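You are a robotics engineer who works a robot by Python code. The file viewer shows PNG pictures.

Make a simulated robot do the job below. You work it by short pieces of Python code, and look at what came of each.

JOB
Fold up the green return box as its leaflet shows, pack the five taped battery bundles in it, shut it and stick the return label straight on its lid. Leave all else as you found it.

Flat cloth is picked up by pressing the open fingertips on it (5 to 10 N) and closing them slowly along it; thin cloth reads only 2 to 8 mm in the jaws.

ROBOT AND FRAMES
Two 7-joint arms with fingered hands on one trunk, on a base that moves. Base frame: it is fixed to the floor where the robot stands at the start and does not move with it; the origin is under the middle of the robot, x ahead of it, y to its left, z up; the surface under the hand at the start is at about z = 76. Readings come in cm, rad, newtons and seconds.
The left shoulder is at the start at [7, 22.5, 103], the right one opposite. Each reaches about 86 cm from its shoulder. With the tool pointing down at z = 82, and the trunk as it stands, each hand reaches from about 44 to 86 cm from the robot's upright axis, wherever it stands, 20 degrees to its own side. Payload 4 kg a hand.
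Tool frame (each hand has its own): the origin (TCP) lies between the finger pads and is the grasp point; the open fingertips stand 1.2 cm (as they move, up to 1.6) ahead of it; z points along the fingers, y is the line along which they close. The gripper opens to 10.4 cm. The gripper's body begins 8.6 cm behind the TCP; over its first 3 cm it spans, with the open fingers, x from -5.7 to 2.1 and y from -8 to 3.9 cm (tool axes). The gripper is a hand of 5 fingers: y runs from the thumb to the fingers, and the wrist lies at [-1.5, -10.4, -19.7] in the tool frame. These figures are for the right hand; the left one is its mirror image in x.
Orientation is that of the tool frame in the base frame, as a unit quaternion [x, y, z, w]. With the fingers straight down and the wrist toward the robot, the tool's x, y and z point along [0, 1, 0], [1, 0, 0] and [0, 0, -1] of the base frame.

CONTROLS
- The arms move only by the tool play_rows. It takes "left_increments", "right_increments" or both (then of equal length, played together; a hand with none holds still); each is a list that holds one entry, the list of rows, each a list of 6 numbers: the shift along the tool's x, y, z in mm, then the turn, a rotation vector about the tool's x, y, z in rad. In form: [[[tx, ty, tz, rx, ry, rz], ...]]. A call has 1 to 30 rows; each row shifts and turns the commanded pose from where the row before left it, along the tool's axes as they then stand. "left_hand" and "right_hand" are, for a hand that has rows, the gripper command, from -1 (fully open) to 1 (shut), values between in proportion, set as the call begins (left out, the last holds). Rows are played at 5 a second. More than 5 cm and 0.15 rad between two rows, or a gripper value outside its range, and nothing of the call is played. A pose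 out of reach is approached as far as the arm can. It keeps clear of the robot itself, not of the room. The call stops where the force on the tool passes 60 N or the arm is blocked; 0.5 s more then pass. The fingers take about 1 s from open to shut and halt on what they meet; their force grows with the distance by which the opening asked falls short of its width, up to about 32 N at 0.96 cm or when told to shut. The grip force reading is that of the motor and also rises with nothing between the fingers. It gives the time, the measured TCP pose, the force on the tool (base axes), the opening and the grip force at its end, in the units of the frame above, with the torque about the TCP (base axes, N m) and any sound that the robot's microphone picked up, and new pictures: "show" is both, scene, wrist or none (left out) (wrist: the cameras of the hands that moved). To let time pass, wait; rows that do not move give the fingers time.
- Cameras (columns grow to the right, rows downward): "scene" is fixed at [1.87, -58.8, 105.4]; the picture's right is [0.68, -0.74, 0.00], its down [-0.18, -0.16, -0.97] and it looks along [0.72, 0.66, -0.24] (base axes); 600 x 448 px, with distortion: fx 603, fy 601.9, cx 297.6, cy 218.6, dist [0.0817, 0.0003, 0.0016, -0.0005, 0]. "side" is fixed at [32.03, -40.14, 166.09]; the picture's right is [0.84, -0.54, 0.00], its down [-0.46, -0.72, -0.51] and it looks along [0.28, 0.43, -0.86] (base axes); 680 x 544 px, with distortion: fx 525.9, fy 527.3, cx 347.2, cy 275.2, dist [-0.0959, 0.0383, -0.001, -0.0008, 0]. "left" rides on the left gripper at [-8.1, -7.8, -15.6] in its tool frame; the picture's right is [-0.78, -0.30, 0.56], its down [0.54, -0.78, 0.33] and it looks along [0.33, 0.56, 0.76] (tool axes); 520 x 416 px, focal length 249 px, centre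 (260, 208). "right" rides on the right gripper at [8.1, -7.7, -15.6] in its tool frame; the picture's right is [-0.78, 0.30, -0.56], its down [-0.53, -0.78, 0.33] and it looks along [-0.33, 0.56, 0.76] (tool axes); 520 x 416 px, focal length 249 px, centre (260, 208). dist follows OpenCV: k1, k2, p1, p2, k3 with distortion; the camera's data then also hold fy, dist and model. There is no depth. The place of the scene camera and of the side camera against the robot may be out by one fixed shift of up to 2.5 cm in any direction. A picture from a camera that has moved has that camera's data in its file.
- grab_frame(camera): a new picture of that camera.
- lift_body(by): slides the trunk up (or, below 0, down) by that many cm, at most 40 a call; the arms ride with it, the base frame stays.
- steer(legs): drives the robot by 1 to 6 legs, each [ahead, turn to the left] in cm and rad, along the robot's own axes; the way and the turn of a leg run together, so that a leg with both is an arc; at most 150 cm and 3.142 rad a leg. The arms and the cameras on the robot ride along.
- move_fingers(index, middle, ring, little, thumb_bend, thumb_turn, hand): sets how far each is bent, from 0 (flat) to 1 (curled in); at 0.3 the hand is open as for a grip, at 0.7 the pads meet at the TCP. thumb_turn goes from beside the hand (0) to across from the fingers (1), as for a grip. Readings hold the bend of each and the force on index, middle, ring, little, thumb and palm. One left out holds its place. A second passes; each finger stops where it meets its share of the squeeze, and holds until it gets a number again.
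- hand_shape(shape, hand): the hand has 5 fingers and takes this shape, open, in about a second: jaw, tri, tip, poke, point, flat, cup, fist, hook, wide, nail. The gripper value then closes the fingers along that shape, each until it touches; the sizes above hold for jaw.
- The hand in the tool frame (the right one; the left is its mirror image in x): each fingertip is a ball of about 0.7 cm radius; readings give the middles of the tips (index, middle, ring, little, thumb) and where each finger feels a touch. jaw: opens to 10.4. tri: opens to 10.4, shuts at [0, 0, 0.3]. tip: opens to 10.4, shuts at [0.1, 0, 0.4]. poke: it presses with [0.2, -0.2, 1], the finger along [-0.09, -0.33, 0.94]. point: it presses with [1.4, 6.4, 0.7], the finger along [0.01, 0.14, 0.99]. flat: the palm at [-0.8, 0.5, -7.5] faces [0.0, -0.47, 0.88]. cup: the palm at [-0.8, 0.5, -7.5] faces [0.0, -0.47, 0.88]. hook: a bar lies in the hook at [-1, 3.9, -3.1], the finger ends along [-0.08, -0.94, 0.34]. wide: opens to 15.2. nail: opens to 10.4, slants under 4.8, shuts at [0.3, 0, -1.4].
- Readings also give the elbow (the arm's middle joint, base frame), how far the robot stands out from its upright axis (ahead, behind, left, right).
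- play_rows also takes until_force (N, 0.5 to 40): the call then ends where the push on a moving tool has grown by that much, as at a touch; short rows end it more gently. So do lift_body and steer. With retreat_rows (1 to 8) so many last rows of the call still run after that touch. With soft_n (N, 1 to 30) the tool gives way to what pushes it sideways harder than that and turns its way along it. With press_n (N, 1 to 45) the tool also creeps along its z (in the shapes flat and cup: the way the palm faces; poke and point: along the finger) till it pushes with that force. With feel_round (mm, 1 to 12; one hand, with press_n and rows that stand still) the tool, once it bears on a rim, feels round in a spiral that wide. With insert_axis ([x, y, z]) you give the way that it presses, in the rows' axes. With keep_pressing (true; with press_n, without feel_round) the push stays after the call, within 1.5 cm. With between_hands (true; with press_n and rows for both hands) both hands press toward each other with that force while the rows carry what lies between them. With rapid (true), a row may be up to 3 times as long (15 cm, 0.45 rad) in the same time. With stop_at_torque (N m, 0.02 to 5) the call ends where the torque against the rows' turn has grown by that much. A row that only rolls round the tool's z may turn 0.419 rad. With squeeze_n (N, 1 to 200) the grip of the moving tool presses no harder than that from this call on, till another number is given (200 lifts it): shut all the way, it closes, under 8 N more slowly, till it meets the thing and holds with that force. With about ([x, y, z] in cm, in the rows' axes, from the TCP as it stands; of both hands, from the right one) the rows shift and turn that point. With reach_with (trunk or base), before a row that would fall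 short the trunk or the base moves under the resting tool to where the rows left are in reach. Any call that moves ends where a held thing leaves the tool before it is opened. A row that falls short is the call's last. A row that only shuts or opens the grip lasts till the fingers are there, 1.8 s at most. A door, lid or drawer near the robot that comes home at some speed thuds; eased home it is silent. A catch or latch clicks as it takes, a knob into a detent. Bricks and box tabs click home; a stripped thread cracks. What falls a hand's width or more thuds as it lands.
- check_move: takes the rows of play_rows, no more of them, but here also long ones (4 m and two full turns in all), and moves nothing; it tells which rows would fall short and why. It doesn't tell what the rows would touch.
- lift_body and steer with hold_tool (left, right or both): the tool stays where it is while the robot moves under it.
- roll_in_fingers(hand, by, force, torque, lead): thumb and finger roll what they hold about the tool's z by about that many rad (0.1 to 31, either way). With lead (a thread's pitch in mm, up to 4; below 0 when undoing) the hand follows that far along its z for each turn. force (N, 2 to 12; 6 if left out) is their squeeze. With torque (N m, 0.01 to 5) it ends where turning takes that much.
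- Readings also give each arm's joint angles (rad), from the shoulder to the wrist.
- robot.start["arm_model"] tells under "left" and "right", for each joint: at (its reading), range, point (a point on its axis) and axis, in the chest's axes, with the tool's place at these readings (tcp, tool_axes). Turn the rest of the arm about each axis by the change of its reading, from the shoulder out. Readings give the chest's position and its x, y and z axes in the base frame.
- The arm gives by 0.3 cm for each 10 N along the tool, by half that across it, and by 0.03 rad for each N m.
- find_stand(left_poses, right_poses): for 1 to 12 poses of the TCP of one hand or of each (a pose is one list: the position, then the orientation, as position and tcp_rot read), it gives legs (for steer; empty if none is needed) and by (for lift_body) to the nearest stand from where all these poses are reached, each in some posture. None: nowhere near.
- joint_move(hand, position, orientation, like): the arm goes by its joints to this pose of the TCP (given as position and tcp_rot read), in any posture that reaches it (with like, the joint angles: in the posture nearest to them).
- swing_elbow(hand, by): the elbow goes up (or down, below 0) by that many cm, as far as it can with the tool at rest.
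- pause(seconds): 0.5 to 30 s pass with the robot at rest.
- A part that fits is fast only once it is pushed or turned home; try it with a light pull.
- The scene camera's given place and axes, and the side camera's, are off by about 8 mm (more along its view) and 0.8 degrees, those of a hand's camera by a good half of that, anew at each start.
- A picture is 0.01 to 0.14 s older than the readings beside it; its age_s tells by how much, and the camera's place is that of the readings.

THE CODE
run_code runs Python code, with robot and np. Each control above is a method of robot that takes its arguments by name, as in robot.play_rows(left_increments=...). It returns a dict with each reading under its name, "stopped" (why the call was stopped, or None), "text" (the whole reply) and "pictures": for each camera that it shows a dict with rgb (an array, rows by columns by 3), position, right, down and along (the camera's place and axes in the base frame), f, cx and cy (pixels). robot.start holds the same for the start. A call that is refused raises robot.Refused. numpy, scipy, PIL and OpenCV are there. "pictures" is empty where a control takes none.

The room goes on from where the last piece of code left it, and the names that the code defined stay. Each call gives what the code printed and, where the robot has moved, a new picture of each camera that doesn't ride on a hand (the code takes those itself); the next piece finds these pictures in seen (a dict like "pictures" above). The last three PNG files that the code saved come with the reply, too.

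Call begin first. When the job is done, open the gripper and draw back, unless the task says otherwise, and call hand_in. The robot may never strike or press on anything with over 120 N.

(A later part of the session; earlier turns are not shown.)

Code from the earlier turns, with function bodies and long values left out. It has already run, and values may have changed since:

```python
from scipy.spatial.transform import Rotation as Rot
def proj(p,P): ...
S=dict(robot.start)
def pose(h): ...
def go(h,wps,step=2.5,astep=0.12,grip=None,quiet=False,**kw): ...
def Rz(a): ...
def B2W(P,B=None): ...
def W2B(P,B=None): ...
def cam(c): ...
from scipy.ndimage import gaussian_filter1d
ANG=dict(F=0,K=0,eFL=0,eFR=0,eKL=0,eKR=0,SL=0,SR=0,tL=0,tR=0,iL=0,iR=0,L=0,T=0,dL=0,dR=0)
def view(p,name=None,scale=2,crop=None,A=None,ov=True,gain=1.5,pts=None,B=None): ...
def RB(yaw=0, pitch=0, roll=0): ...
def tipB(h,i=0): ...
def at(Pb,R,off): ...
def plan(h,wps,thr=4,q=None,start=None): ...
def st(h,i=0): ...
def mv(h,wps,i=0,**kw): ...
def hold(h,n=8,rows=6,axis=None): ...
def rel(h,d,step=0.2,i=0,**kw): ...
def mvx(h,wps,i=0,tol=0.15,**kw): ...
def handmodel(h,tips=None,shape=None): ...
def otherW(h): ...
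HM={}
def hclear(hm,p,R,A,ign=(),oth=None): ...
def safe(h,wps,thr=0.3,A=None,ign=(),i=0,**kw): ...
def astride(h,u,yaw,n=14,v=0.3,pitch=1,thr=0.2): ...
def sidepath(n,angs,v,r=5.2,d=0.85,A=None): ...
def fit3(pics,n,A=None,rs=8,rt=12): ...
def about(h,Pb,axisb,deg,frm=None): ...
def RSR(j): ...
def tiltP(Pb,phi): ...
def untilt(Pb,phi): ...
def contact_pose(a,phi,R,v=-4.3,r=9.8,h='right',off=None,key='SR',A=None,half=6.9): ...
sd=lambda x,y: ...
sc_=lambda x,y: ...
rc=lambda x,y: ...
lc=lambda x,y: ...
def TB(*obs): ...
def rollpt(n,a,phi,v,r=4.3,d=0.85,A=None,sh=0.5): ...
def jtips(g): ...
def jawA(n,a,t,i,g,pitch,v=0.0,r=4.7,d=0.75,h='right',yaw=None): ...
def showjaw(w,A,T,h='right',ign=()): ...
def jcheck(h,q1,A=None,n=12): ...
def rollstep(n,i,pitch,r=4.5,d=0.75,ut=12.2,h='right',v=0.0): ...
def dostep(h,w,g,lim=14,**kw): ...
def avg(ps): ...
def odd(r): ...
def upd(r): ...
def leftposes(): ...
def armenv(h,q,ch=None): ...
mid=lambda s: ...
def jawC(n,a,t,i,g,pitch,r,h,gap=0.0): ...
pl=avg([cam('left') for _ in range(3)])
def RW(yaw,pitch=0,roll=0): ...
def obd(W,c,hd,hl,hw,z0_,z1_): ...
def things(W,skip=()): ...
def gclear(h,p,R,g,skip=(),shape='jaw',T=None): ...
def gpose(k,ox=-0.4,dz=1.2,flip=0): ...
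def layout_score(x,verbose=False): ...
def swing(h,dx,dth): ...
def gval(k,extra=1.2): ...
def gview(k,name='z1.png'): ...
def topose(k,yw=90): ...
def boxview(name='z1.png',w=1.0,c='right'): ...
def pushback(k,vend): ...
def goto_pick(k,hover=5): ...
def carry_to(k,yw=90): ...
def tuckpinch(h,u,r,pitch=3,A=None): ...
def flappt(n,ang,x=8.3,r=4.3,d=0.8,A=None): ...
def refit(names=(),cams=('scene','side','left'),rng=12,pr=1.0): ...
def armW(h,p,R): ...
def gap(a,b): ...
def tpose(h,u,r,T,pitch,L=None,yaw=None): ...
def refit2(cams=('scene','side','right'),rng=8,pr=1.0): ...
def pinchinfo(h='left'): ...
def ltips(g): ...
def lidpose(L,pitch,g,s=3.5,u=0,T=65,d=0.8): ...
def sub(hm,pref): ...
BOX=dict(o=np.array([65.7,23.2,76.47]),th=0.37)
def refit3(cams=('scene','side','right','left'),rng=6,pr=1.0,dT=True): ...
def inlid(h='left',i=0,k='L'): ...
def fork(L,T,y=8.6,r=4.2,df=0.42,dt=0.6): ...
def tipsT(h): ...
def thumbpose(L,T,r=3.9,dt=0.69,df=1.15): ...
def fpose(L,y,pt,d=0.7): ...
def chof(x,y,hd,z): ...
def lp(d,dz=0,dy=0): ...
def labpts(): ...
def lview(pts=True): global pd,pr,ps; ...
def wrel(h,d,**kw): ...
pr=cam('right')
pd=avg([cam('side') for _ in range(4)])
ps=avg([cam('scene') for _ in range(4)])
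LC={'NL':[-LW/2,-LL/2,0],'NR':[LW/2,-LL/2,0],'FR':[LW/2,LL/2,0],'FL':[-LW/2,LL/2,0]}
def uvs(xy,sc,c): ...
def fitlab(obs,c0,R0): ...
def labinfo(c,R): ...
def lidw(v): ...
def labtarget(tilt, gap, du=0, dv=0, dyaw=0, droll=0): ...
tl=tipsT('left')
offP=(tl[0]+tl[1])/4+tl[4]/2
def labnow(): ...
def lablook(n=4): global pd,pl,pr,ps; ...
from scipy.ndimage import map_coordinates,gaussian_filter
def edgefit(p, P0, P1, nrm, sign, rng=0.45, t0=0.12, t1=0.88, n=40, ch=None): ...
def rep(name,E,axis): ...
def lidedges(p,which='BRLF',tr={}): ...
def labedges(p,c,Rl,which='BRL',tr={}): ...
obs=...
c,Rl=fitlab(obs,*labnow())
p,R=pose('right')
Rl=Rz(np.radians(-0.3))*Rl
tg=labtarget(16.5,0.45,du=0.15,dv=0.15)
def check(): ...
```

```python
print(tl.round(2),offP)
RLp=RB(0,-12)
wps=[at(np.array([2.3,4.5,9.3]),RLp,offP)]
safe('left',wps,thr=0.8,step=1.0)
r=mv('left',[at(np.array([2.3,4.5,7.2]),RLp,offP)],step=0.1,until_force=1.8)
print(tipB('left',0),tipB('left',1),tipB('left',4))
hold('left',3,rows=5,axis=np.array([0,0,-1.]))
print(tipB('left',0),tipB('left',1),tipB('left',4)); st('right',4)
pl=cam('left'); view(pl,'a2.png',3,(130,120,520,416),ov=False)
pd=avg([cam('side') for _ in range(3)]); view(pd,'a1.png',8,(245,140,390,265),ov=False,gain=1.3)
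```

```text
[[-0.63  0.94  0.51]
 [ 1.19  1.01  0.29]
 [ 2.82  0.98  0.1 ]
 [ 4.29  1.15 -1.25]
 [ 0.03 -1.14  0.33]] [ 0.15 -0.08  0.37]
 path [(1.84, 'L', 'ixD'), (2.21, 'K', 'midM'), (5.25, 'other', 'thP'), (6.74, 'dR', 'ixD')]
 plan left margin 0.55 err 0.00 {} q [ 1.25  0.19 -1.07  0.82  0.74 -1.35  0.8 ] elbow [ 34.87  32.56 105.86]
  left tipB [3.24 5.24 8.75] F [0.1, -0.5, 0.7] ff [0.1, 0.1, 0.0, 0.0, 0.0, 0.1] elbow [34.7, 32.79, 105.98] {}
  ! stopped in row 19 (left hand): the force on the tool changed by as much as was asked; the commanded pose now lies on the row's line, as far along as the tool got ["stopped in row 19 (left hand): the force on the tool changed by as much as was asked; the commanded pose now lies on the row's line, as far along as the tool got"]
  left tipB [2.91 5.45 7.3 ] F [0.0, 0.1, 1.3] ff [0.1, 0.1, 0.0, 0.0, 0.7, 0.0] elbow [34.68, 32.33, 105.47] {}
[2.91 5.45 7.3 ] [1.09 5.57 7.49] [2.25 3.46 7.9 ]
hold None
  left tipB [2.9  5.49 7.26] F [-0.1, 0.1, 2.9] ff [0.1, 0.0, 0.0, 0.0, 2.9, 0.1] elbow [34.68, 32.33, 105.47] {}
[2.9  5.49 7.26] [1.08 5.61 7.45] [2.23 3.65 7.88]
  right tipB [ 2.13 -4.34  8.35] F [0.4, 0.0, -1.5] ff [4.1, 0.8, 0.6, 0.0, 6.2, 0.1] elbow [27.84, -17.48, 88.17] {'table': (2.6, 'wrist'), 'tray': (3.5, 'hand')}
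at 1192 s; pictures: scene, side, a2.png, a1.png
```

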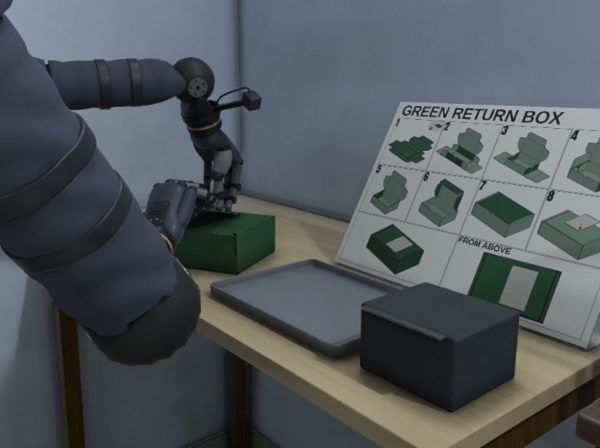

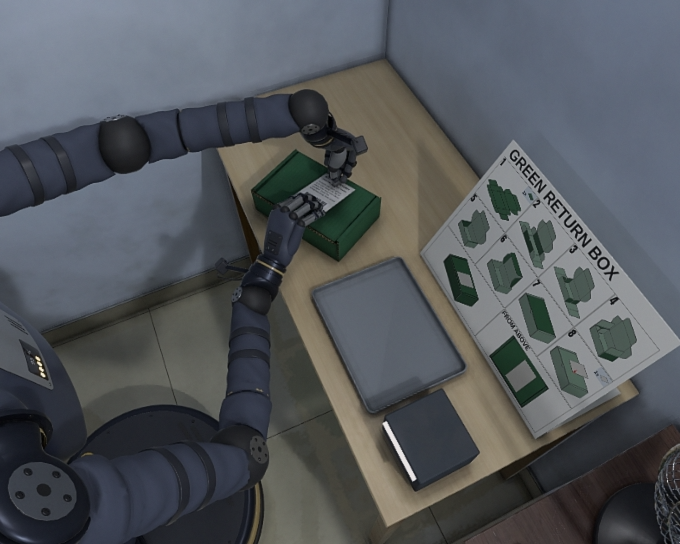

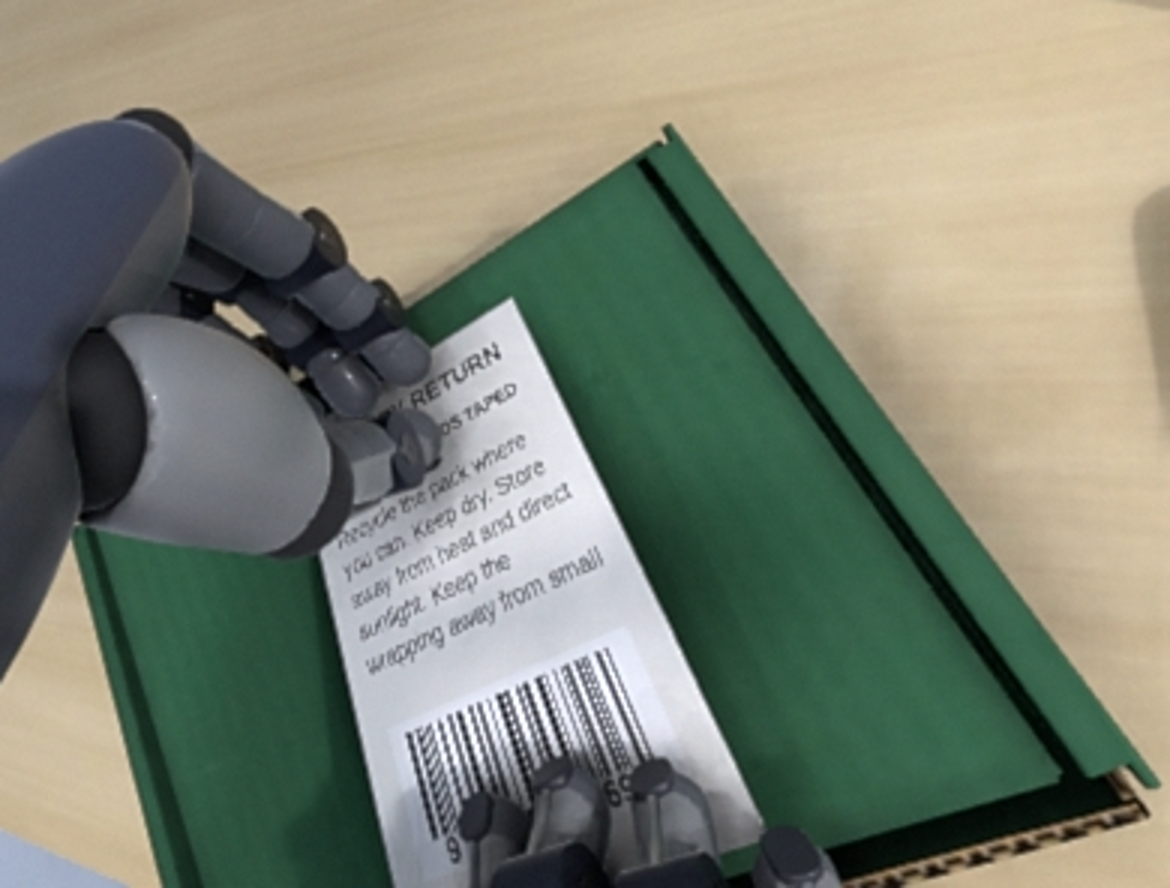

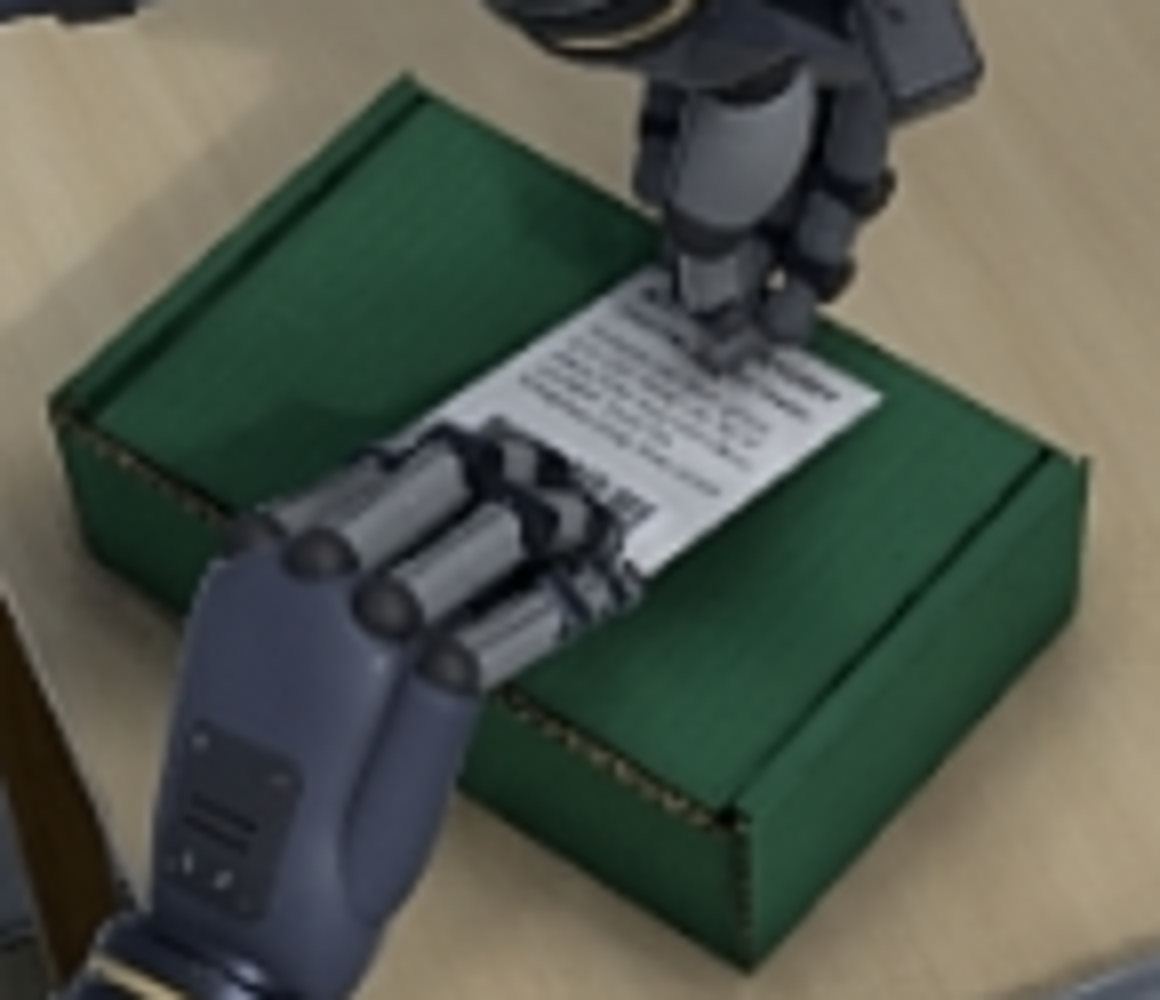

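```python
p,R=pose('right')
r=mv('right',[(p+[0,0,0.25],R)],step=0.09,grip=0.82,i=4); print(odd(r)); st('left',4)
pl=cam('left'); view(pl,'a0.png',3,(130,120,520,416),ov=False)
for d in (-1.0,-0.8,-0.8,-1.5):
    r=rel('right',[0,d,0],step=0.15,i=4); st('left',4)
    if S['right_finger forces'][4]>3 or abs(S['left_contact_force'][2])>8: break
upd(robot.pause(seconds=1.0)); st('left',4)
pl=cam('left'); view(pl,'a2.png',3,(130,120,520,416),ov=False)
pd=avg([cam('side') for _ in range(3)]); view(pd,'a1.png',8,(245,140,390,265),ov=False,gain=1.3)
```

```text
right tipB [ 1.99 -4.44  7.88] F [-0.3, 0.4, -1.7] ff [0.1, 0.1, 0.0, 0.1, 0.9, 0.0] elbow [27.88, -18.06, 88.06] {'table': (2.7, 'wrist'), 'tray': (3.7, 'hand')}
[]
  left tipB [2.26 3.65 7.91] F [1.2, -0.2, 3.6] ff [0.0, 0.1, 0.0, 0.0, 3.4, 0.0] elbow [34.48, 32.02, 105.33] {}
  right tipB [ 2.27 -5.55  8.08] F [0.9, 0.4, -0.3] ff [0.2, 0.0, 0.1, 0.0, 0.5, 0.0] elbow [27.35, -18.33, 87.81] {'table': (3.4, 'wrist'), 'tray': (3.5, 'hand')}
  left tipB [2.28 3.55 7.89] F [0.2, 0.8, 2.3] ff [0.1, 0.0, 0.0, 0.0, 2.4, 0.1] elbow [34.48, 32.02, 105.33] {}
  right tipB [ 2.26 -6.37  8.08] F [0.0, -0.1, -0.1] ff [0.0, 0.0, 0.1, 0.0, 0.2, 0.1] elbow [26.77, -18.87, 87.75] {'tray': (3.4, 'hand')}
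  left tipB [2.26 3.7  7.72] F [1.4, 0.5, 2.1] ff [2.0, 0.3, 0.0, 0.1, 0.1, 0.0] elbow [34.76, 32.33, 105.27] {}
  right tipB [ 2.22 -7.11  8.17] F [-0.7, -0.1, 0.1] ff [0.0, 0.0, 0.0, 0.1, 0.0, 0.0] elbow [26.31, -19.13, 87.19] {'tray': (3.5, 'hand')}
  left tipB [2.23 3.67 7.76] F [-0.9, 1.0, 3.5] ff [3.5, 0.0, 0.1, 0.0, 0.1, 0.0] elbow [34.74, 32.33, 105.51] {}
  right tipB [ 2.04 -8.74  8.16] F [0.3, 0.2, -0.5] ff [0.0, 0.0, 0.0, 0.1, 0.1, 0.0] elbow [25.26, -20.17, 86.81] {}
  left tipB [2.31 3.57 7.71] F [-2.1, 0.1, 2.1] ff [2.0, 0.1, 0.1, 0.0, 0.1, 0.0] elbow [34.64, 32.29, 105.06] {}
  left tipB [2.35 3.59 7.74] F [-0.3, 0.0, 3.2] ff [3.1, 0.0, 0.1, 0.0, 0.0, 0.1] elbow [34.64, 32.29, 105.06] {}
at 1202 s; pictures: scene, side, a0.png, a2.png, a1.png
```

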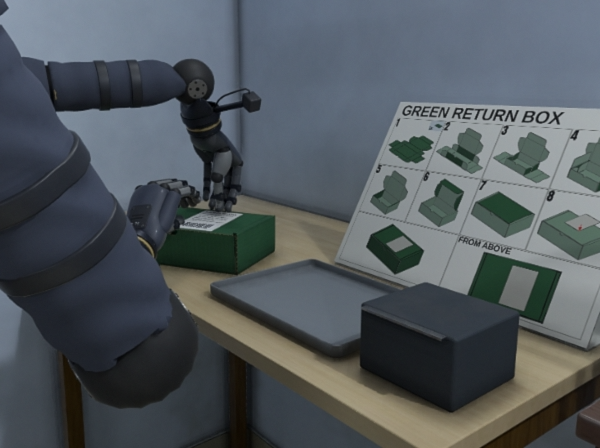

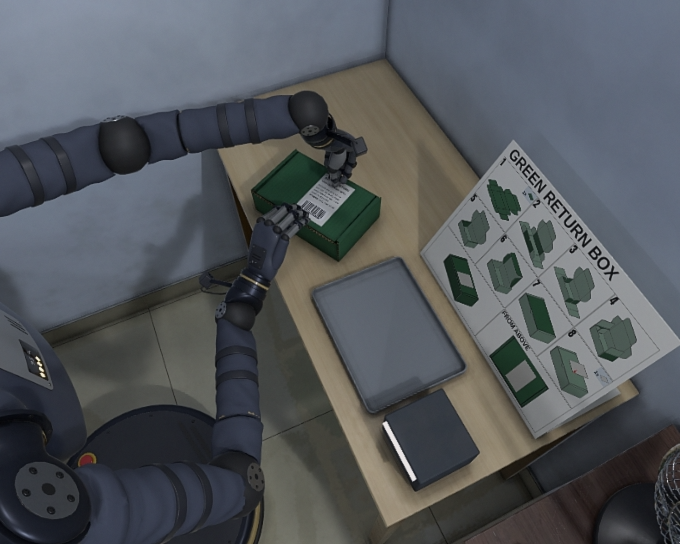

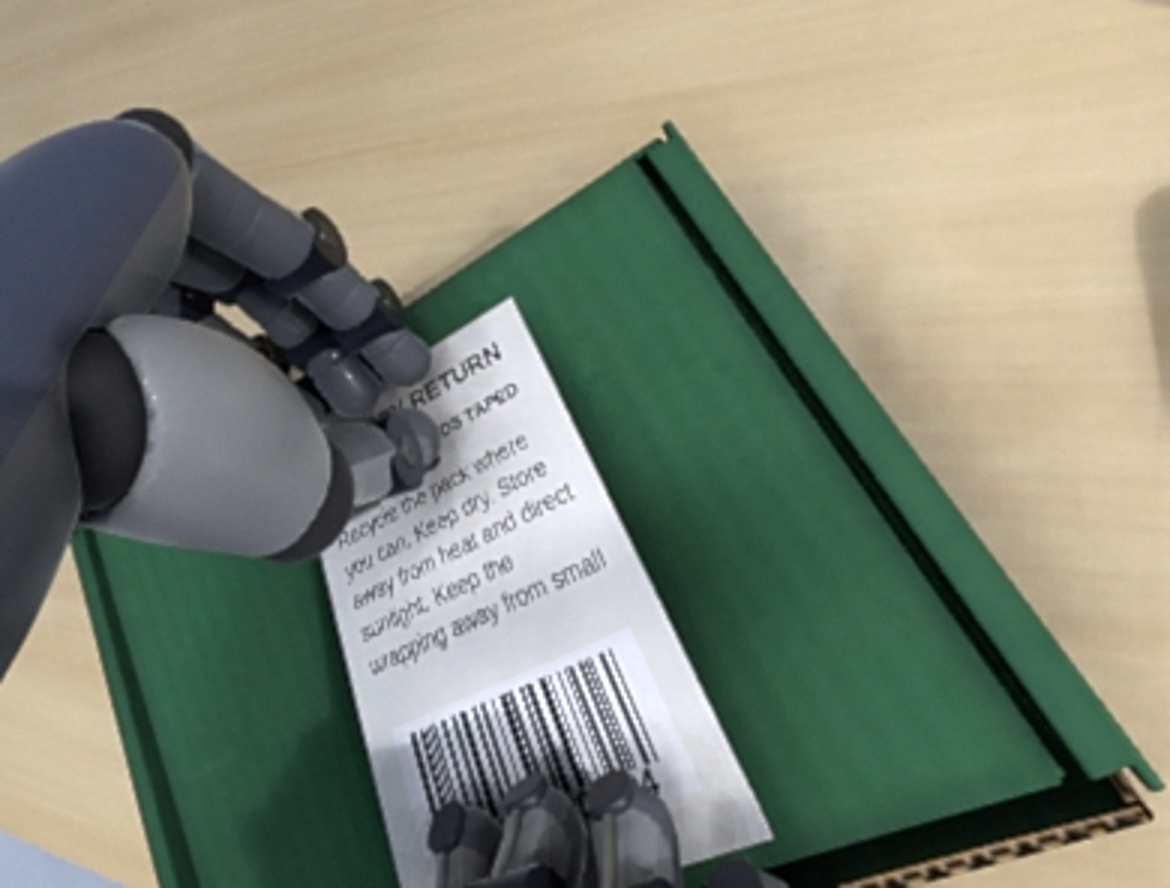

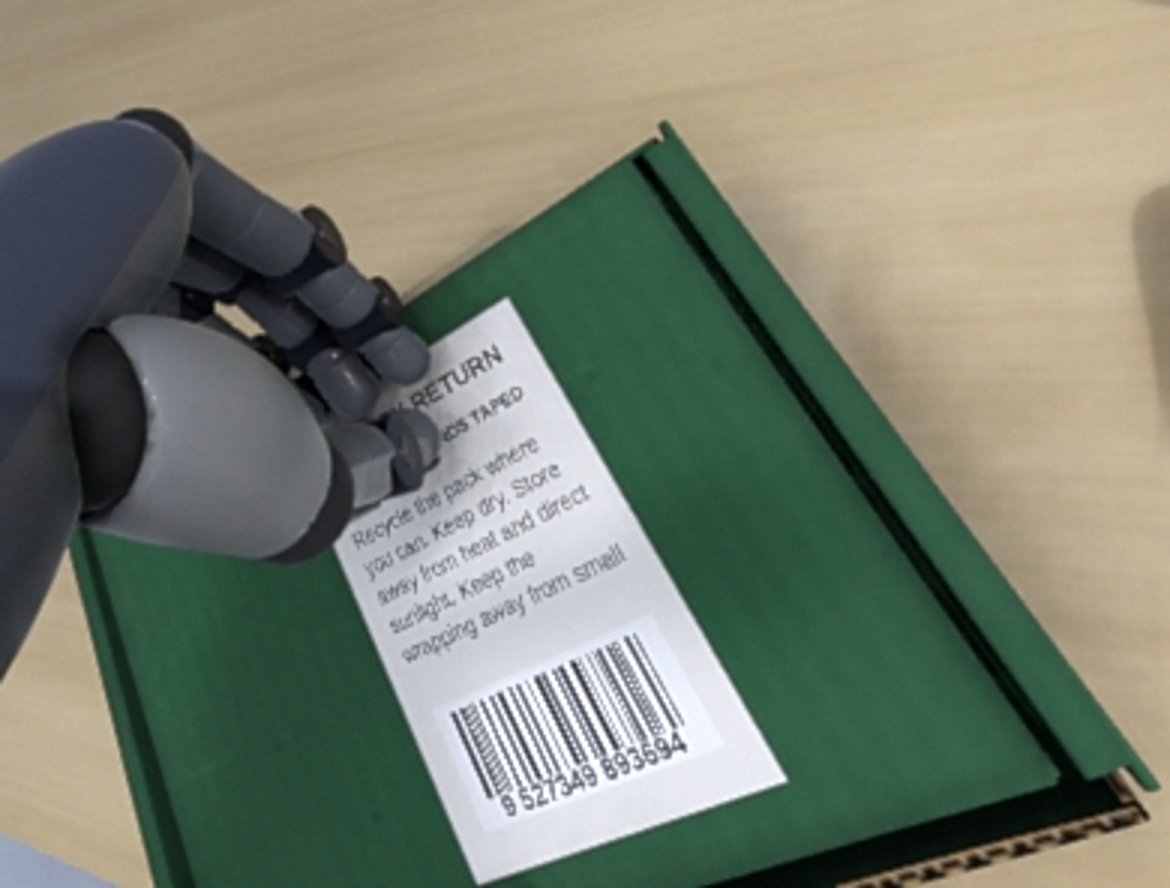

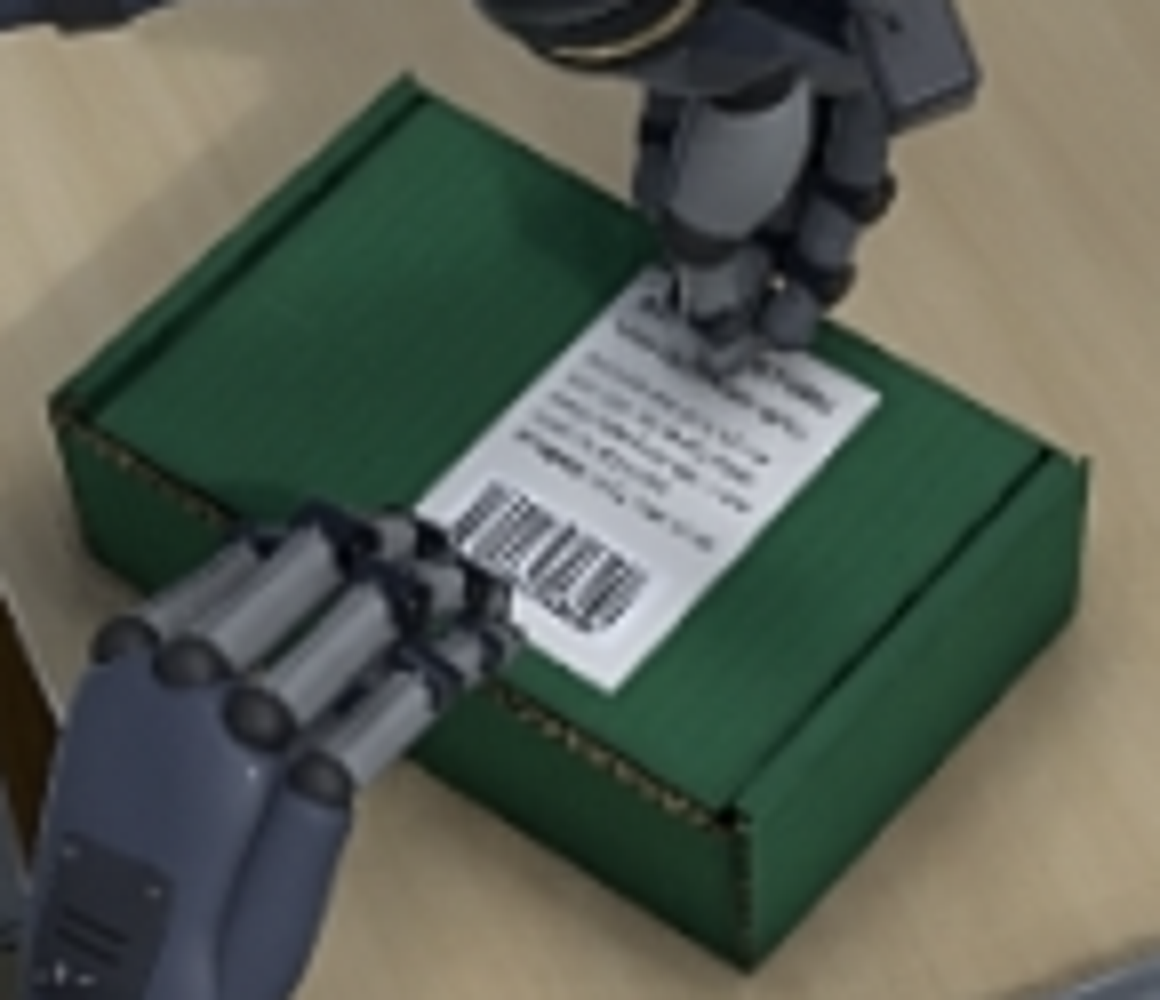

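```python
p,R=pose('right')
wps=[(B2W(W2B(p)+[2,-5,2.5]),R),(np.array([46,-6,89.]),RW(6,74))]
HM['right']=handmodel('right'); safe('right',wps,thr=0.5)
r=rel('left',[0,0,2.5],step=0.3)
r=mvx('left',[at(np.array([0.,3.5,17.]),RB(0,-6),offP)],step=1.2)
def flatlab():
    Rl=Rz(BOX['th']-np.pi/2)*Rot.from_euler('x',np.arctan2(lidw(5)-lidw(-5),10)); return B2W([2.25,0.35,lidw(0.35)+0.03]),Rl
def final_check():
    global pl,pd
    pl=avg([cam('left') for _ in range(4)]); pd=avg([cam('side') for _ in range(4)]); c,Rl=flatlab()
    for nm,p in (('left',pl),('side',pd)):
        print(nm); a=lidedges(p,'BRL',tr={'B':dict(t0=0.45,t1=0.95),'L':dict(t0=0.05,t1=0.7)} if nm=='left' else {}); b=labedges(p,c,Rl,'BRLF',tr={'B':dict(t0=0.3,t1=0.9)})
        print('   => skew %.2f u %.2f back gap %.2f'%(np.mean([b[k][1] for k in 'BRLF'])-np.mean([a[k][1] for k in 'BRL']),(b['R'][0]+b['L'][0]-a['R'][0]-a['L'][0])/2,a['B'][0]-b['B'][0]))
    view(pl,'a2.png',4,(220,160,510,416),ov=False,gain=1.3); view(pd,'a1.png',8,(245,140,390,265),ov=False,gain=1.3)
final_check()
```

```text
path [(2.46, 'F', 'thD'), (3.32, 'L', 'thD'), (3.32, 'T', 'thD'), (6.24, 'table', 'flange')]
 plan right margin 0.44 err 0.00 {} q [-0.    0.63 -0.99  2.07 -1.67 -1.13  1.81] elbow [ 12.18 -38.13  87.73]
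  right tipB [ 20.29 -26.98  13.56] F [-0.2, -0.4, 0.1] ff [0.0, 0.1, 0.0, 0.1, 0.0, 0.1] elbow [12.28, -38.07, 87.58] {}
  left tipB [2.97 5.64 9.44] F [-0.2, 0.1, 0.3] ff [0.0, 0.0, 0.0, 0.0, 0.0, 0.1] elbow [35.01, 32.44, 105.93] {}
  left tipB [ 0.54  4.48 16.83] F [1.0, -0.1, -0.3] ff [0.0, 0.1, 0.0, 0.0, 0.1, 0.1] elbow [33.63, 37.5, 107.37] {}
left
   lid back   pos 7.30 ang(ccw) 0.02 n 40 sd 0.007
   lid right  pos 10.41 ang(ccw) 0.11 n 40 sd 0.008
   lid left   pos -10.26 ang(ccw) -0.06 n 39 sd 0.012
   lab far    pos 5.90 ang(ccw) 0.19 n 40 sd 0.005
   lab right  pos 6.11 ang(ccw) 0.34 n 40 sd 0.005
   lab left   pos -1.60 ang(ccw) 0.27 n 40 sd 0.004
   lab near   pos -5.61 ang(ccw) 0.34 n 40 sd 0.005
   => skew 0.26 u 2.18 back gap 1.39
side
   lid back   pos 7.17 ang(ccw) 0.18 n 36 sd 0.015
   lid right  pos 10.20 ang(ccw) -0.48 n 33 sd 0.010
   lid left   pos -10.25 ang(ccw) 0.14 n 40 sd 0.013
   lab far    pos 5.82 ang(ccw) 0.48 n 39 sd 0.012
   lab right  pos 5.99 ang(ccw) 0.30 n 40 sd 0.012
   lab left   pos -1.67 ang(ccw) 0.22 n 37 sd 0.010
   lab near   pos -5.61 ang(ccw) 0.50 n 34 sd 0.010
   => skew 0.43 u 2.19 back gap 1.35
at 1210 s; pictures: scene, side, a2.png, a1.png
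```

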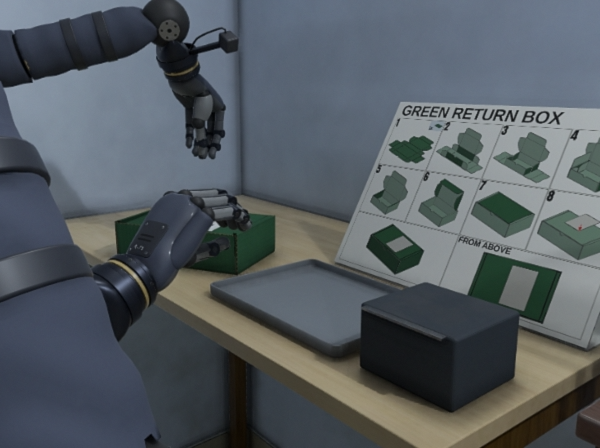

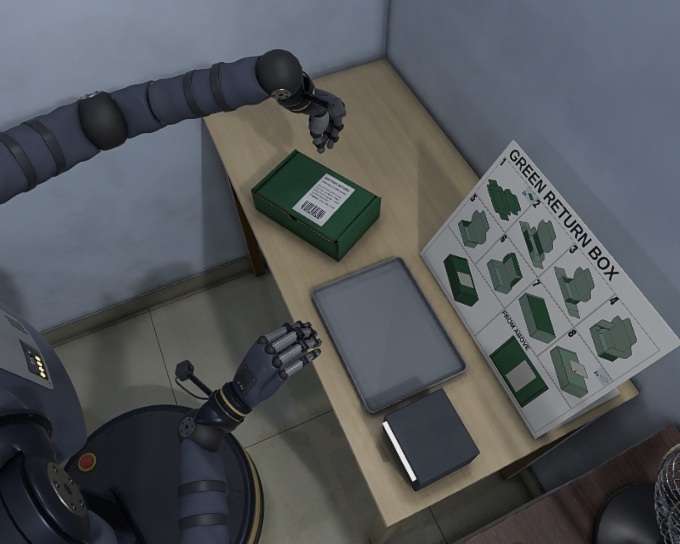

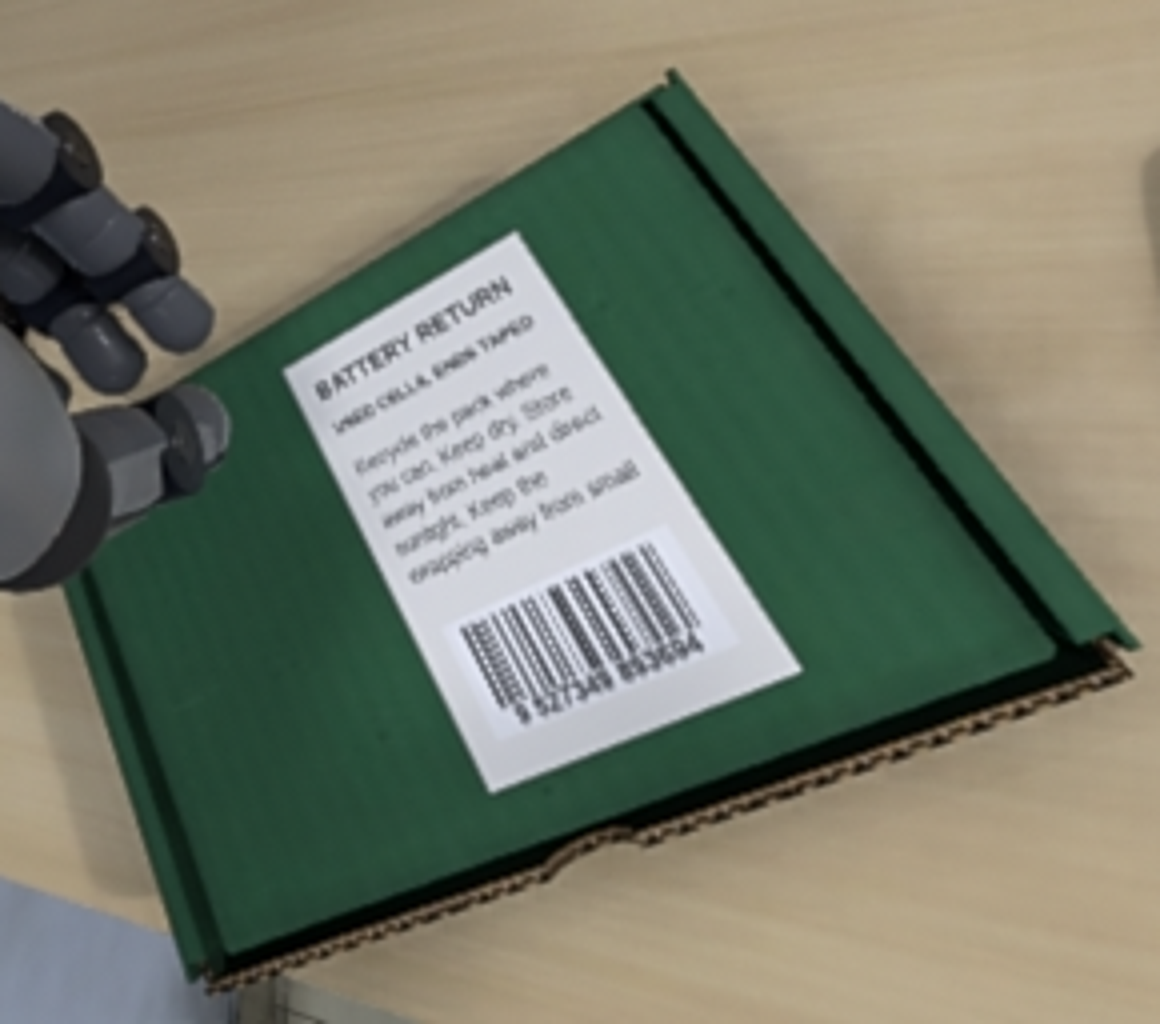

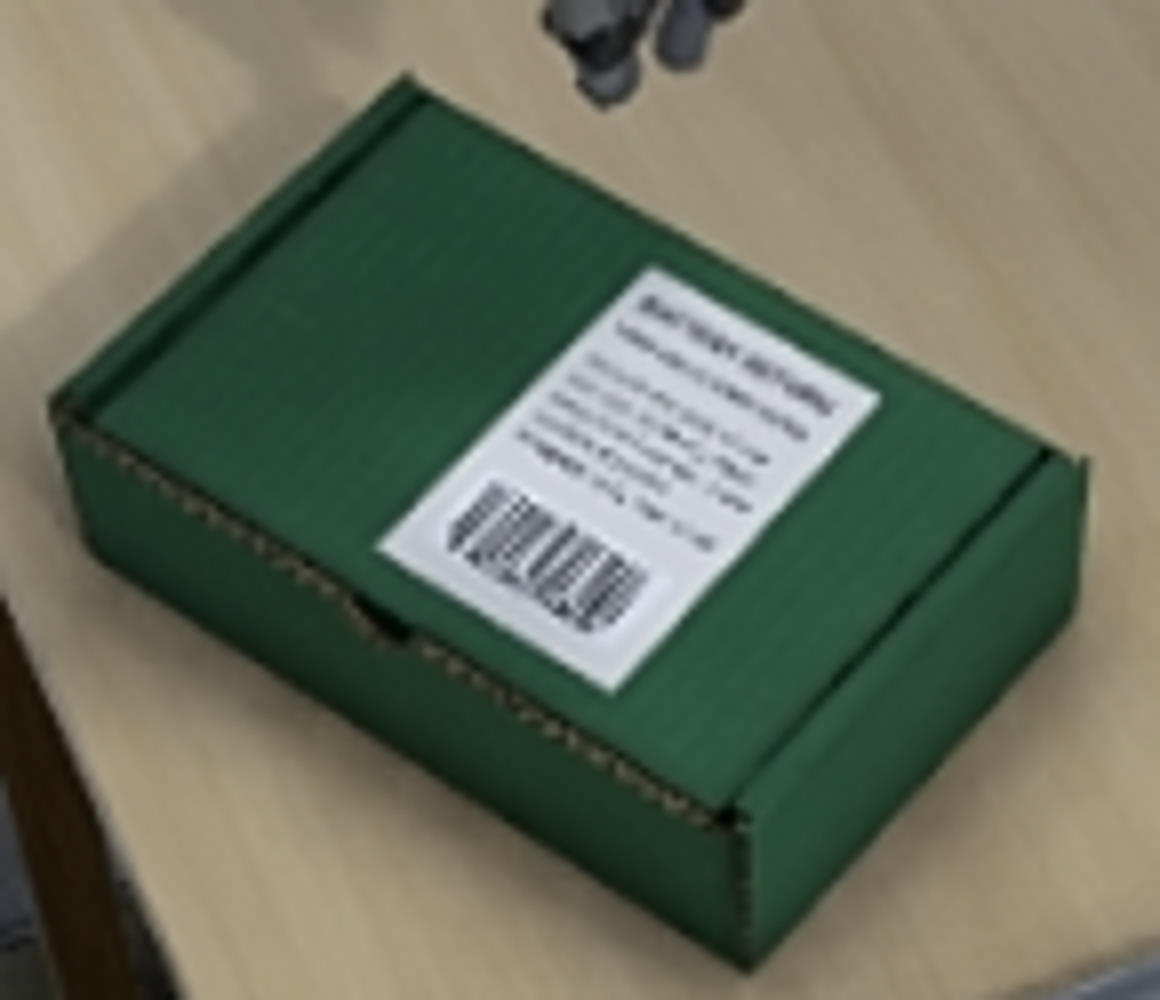

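```python
RPr=RB(0,-2); tl=tipsT('left'); offP=(tl[0]+tl[1])/4+tl[4]/2
def dab(u,v,N=8):
    w=lidw(v)+0.75
    go('left',[at(np.array([u,v,w+1.3]),RPr,offP)],step=1.5,quiet=True)
    r=go('left',[at(np.array([u,v,w+0.35]),RPr,offP)],step=0.4,quiet=True)
    ax=[float(x) for x in pose('left')[1].inv().apply([0,0,-1.])]
    r=upd(robot.play_rows(left_increments=[[[0]*6]*9],press_n=N,insert_axis=ax))
    print((u,v),r['stopped'],'F',S['left_contact_force'],'ff',S['left_finger forces'],tipB('left',0),odd(r))
    p,R=pose('left'); go('left',[(p+[0,0,1.6],R)],step=0.5,quiet=True)
    return r
plan('left',[at(np.array([u,v,7.2]),RPr,offP) for u,v in ((2.25,0.2),(-0.2,-4.1),(4.8,-4.1),(4.8,4.4))],thr=5)
dab(2.25,0.2)
dab(2.25,-3.9)
pl=cam('left'); view(pl,'a2.png',2.2,ov=False)
pd=avg([cam('side') for _ in range(3)]); view(pd,'a1.png',8,(245,140,390,265),ov=False,gain=1.3)
```

```text
plan left margin 0.53 err 0.00 {} q [ 1.17  0.2  -1.12  0.96  0.55 -1.26  0.98] elbow [ 33.84  32.69 103.41]
(2.25, 0.2) None F [0.3, 1.1, 6.6] ff [6.2, 1.0, 0.0, 0.0, 0.0, 0.0] [3.24 1.01 6.89] []
(2.25, -3.9) None F [0.2, 0.7, 7.0] ff [8.1, 0.0, 0.0, 0.0, 0.1, 0.0] [ 2.87 -2.76  6.79] []
at 1221 s; pictures: scene, side, a2.png, a1.png
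```

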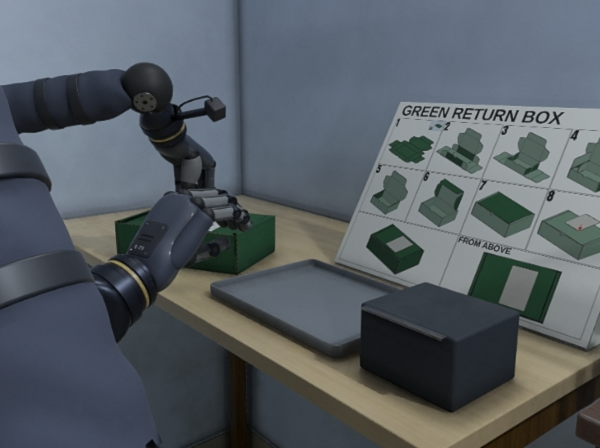

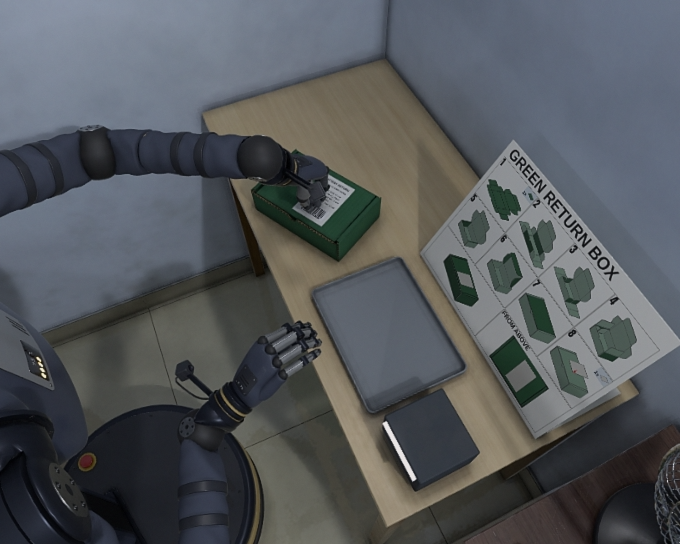

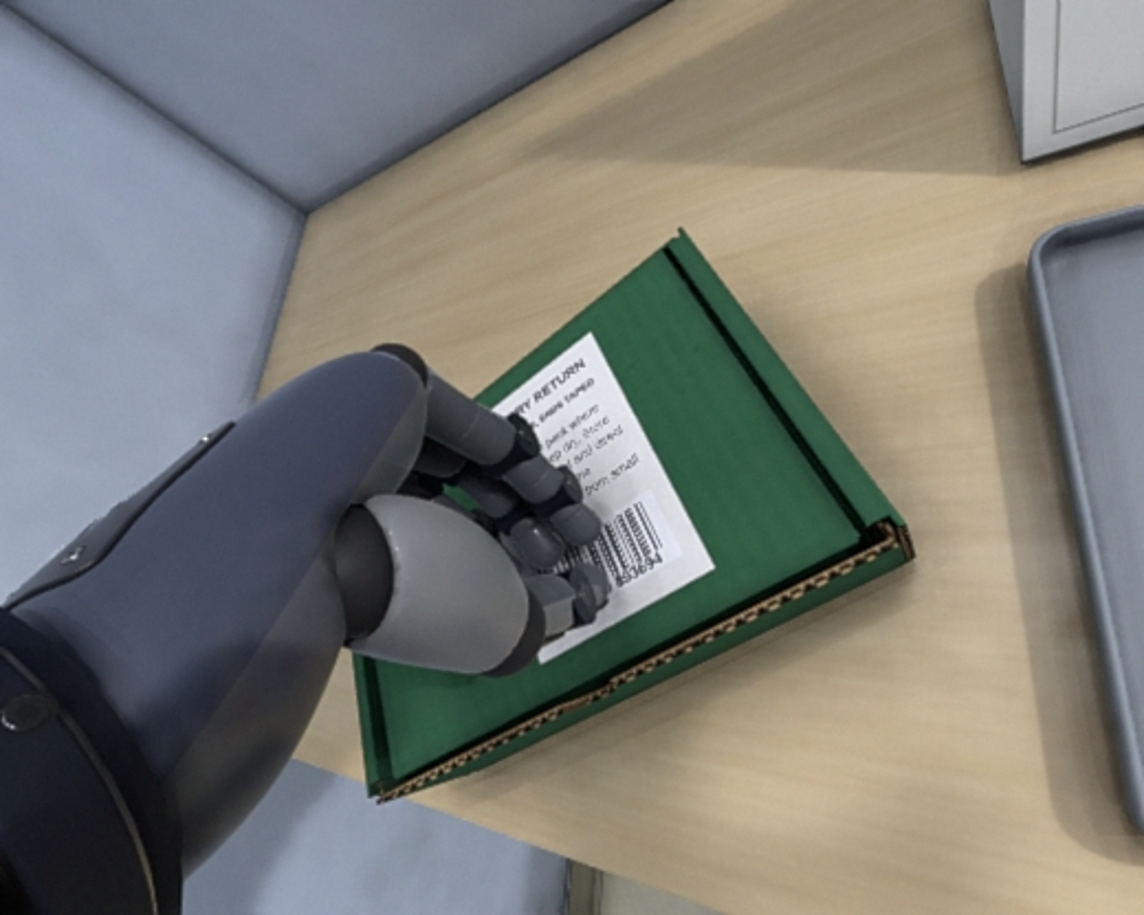

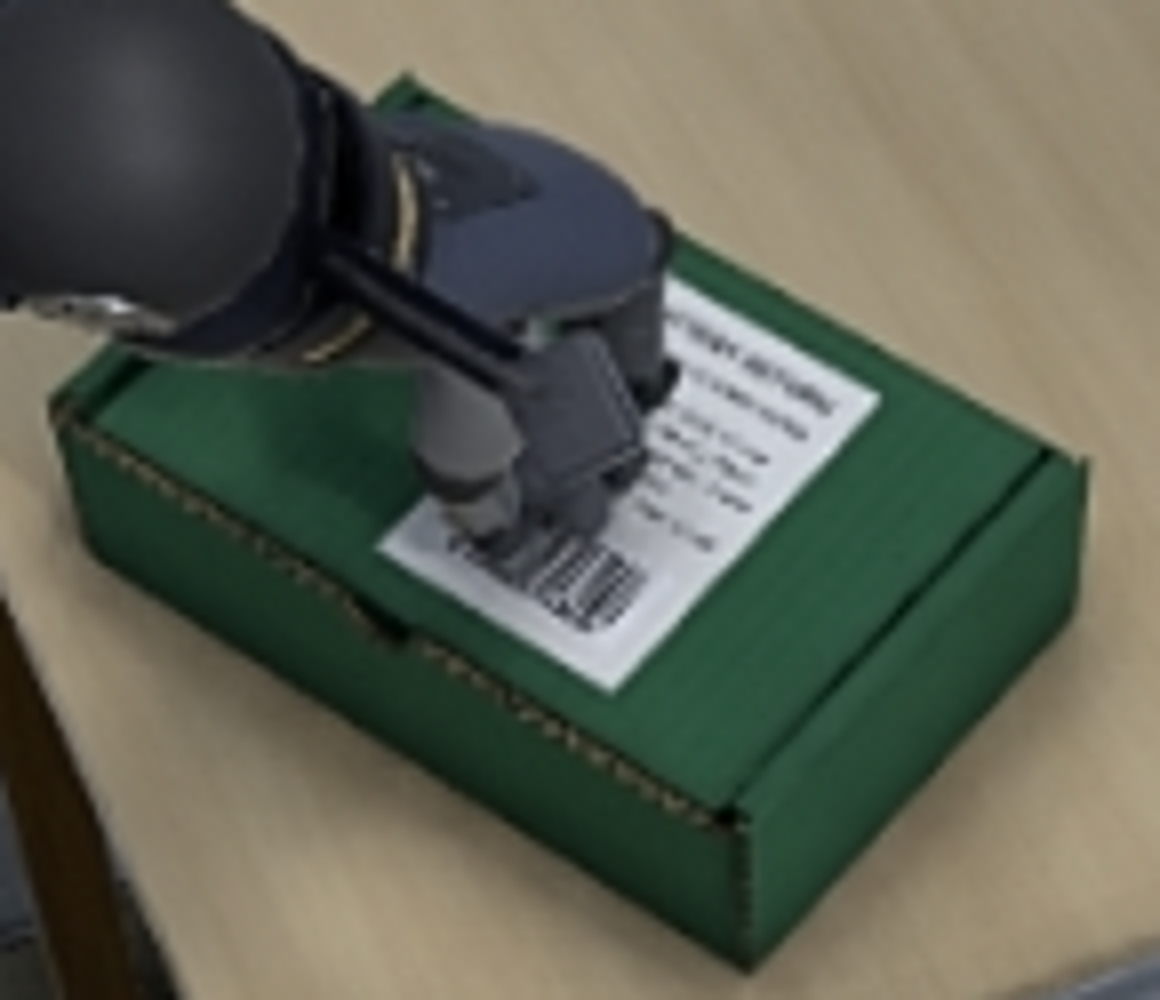

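```python
offP=tl[0].copy(); RPr=RB(0,-4)
for v,us in ((-4.5,(-0.6,2.25,5.1)),(-1.4,(5.1,2.25,-0.6)),(1.7,(-0.6,2.25,5.1)),(4.8,(5.1,2.25,-0.6))):
    for u in us:
        r=dab(u,v,9)
        if r['stopped']: break
r=mvx('left',[at(np.array([0.6,4.5,17.]),RB(0,-6),offP)],step=1.2)
final_check()
```

```text
(-0.6, -4.5) None F [-1.5, 1.0, 8.8] ff [7.9, 0.6, 0.0, 0.0, 0.0, 0.0] [-0.59 -4.73  6.72] []
(2.25, -4.5) None F [1.2, 0.9, 8.7] ff [8.6, 0.4, 0.0, 0.0, 0.0, 0.0] [ 2.34 -4.48  6.66] []
(5.1, -4.5) None F [-0.5, 0.5, 9.1] ff [8.3, 1.1, 0.0, 0.0, 0.1, 0.0] [ 5.06 -4.47  6.61] []
(5.1, -1.4) None F [0.0, -0.9, 9.2] ff [7.9, 1.9, 0.0, 0.0, 0.0, 0.0] [ 5.4  -1.29  6.75] []
(2.25, -1.4) None F [-1.6, 1.3, 8.0] ff [5.7, 2.5, 0.2, 0.0, 0.1, 0.0] [ 2.15 -1.37  6.9 ] []
(-0.6, -1.4) None F [-0.4, 1.4, 8.3] ff [8.0, 0.7, 0.0, 0.0, 0.1, 0.0] [-0.34 -1.41  6.95] []
(-0.6, 1.7) None F [0.0, -0.1, 8.3] ff [8.8, 0.0, 0.0, 0.1, 0.1, 0.0] [-0.45  1.65  6.99] []
(2.25, 1.7) None F [0.5, 1.3, 9.1] ff [5.0, 3.9, 0.0, 0.0, 0.0, 0.0] [2.35 1.8  6.94] []
(5.1, 1.7) None F [0.2, 2.1, 8.8] ff [9.3, 0.1, 0.0, 0.1, 0.0, 0.0] [4.97 1.64 7.06] []
(5.1, 4.8) None F [-0.5, 1.0, 10.3] ff [9.2, 1.2, 0.1, 0.1, 0.0, 0.0] [5.2  4.71 6.98] []
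(2.25, 4.8) None F [-0.5, 1.2, 10.7] ff [10.2, 0.1, 0.1, 0.1, 0.0, 0.0] [2.39 4.88 7.04] []
(-0.6, 4.8) None F [0.8, 1.2, 7.5] ff [8.4, 0.1, 0.0, 0.0, 0.0, 0.1] [-0.23  4.92  7.07] []
  left tipB [ 0.65  4.48 17.01] F [0.1, 0.1, -0.9] ff [0.0, 0.0, 0.0, 0.1, 0.0, 0.0] elbow [33.24, 35.77, 104.66] {}
left
   lid back   pos 7.44 ang(ccw) -0.19 n 40 sd 0.006
   lid right  pos 10.47 ang(ccw) -0.04 n 38 sd 0.008
   lid left   pos -10.28 ang(ccw) -0.11 n 39 sd 0.011
   lab far    pos 6.03 ang(ccw) 0.04 n 40 sd 0.004
   lab right  pos 6.16 ang(ccw) 0.12 n 40 sd 0.005
   lab left   pos -1.58 ang(ccw) 0.08 n 40 sd 0.004
   lab near   pos -5.54 ang(ccw) 0.13 n 40 sd 0.003
   => skew 0.21 u 2.19 back gap 1.41
side
   lid back   pos 7.16 ang(ccw) 0.14 n 38 sd 0.014
   lid right  pos 10.21 ang(ccw) -0.54 n 36 sd 0.020
   lid left   pos -10.24 ang(ccw) 0.27 n 35 sd 0.012
   lab far    pos 5.81 ang(ccw) 0.44 n 40 sd 0.014
   lab right  pos 6.00 ang(ccw) 0.29 n 40 sd 0.013
   lab left   pos -1.66 ang(ccw) 0.34 n 40 sd 0.008
   lab near   pos -5.62 ang(ccw) 0.52 n 39 sd 0.014
   => skew 0.44 u 2.19 back gap 1.34
at 1286 s; pictures: scene, side, a2.png, a1.png
```

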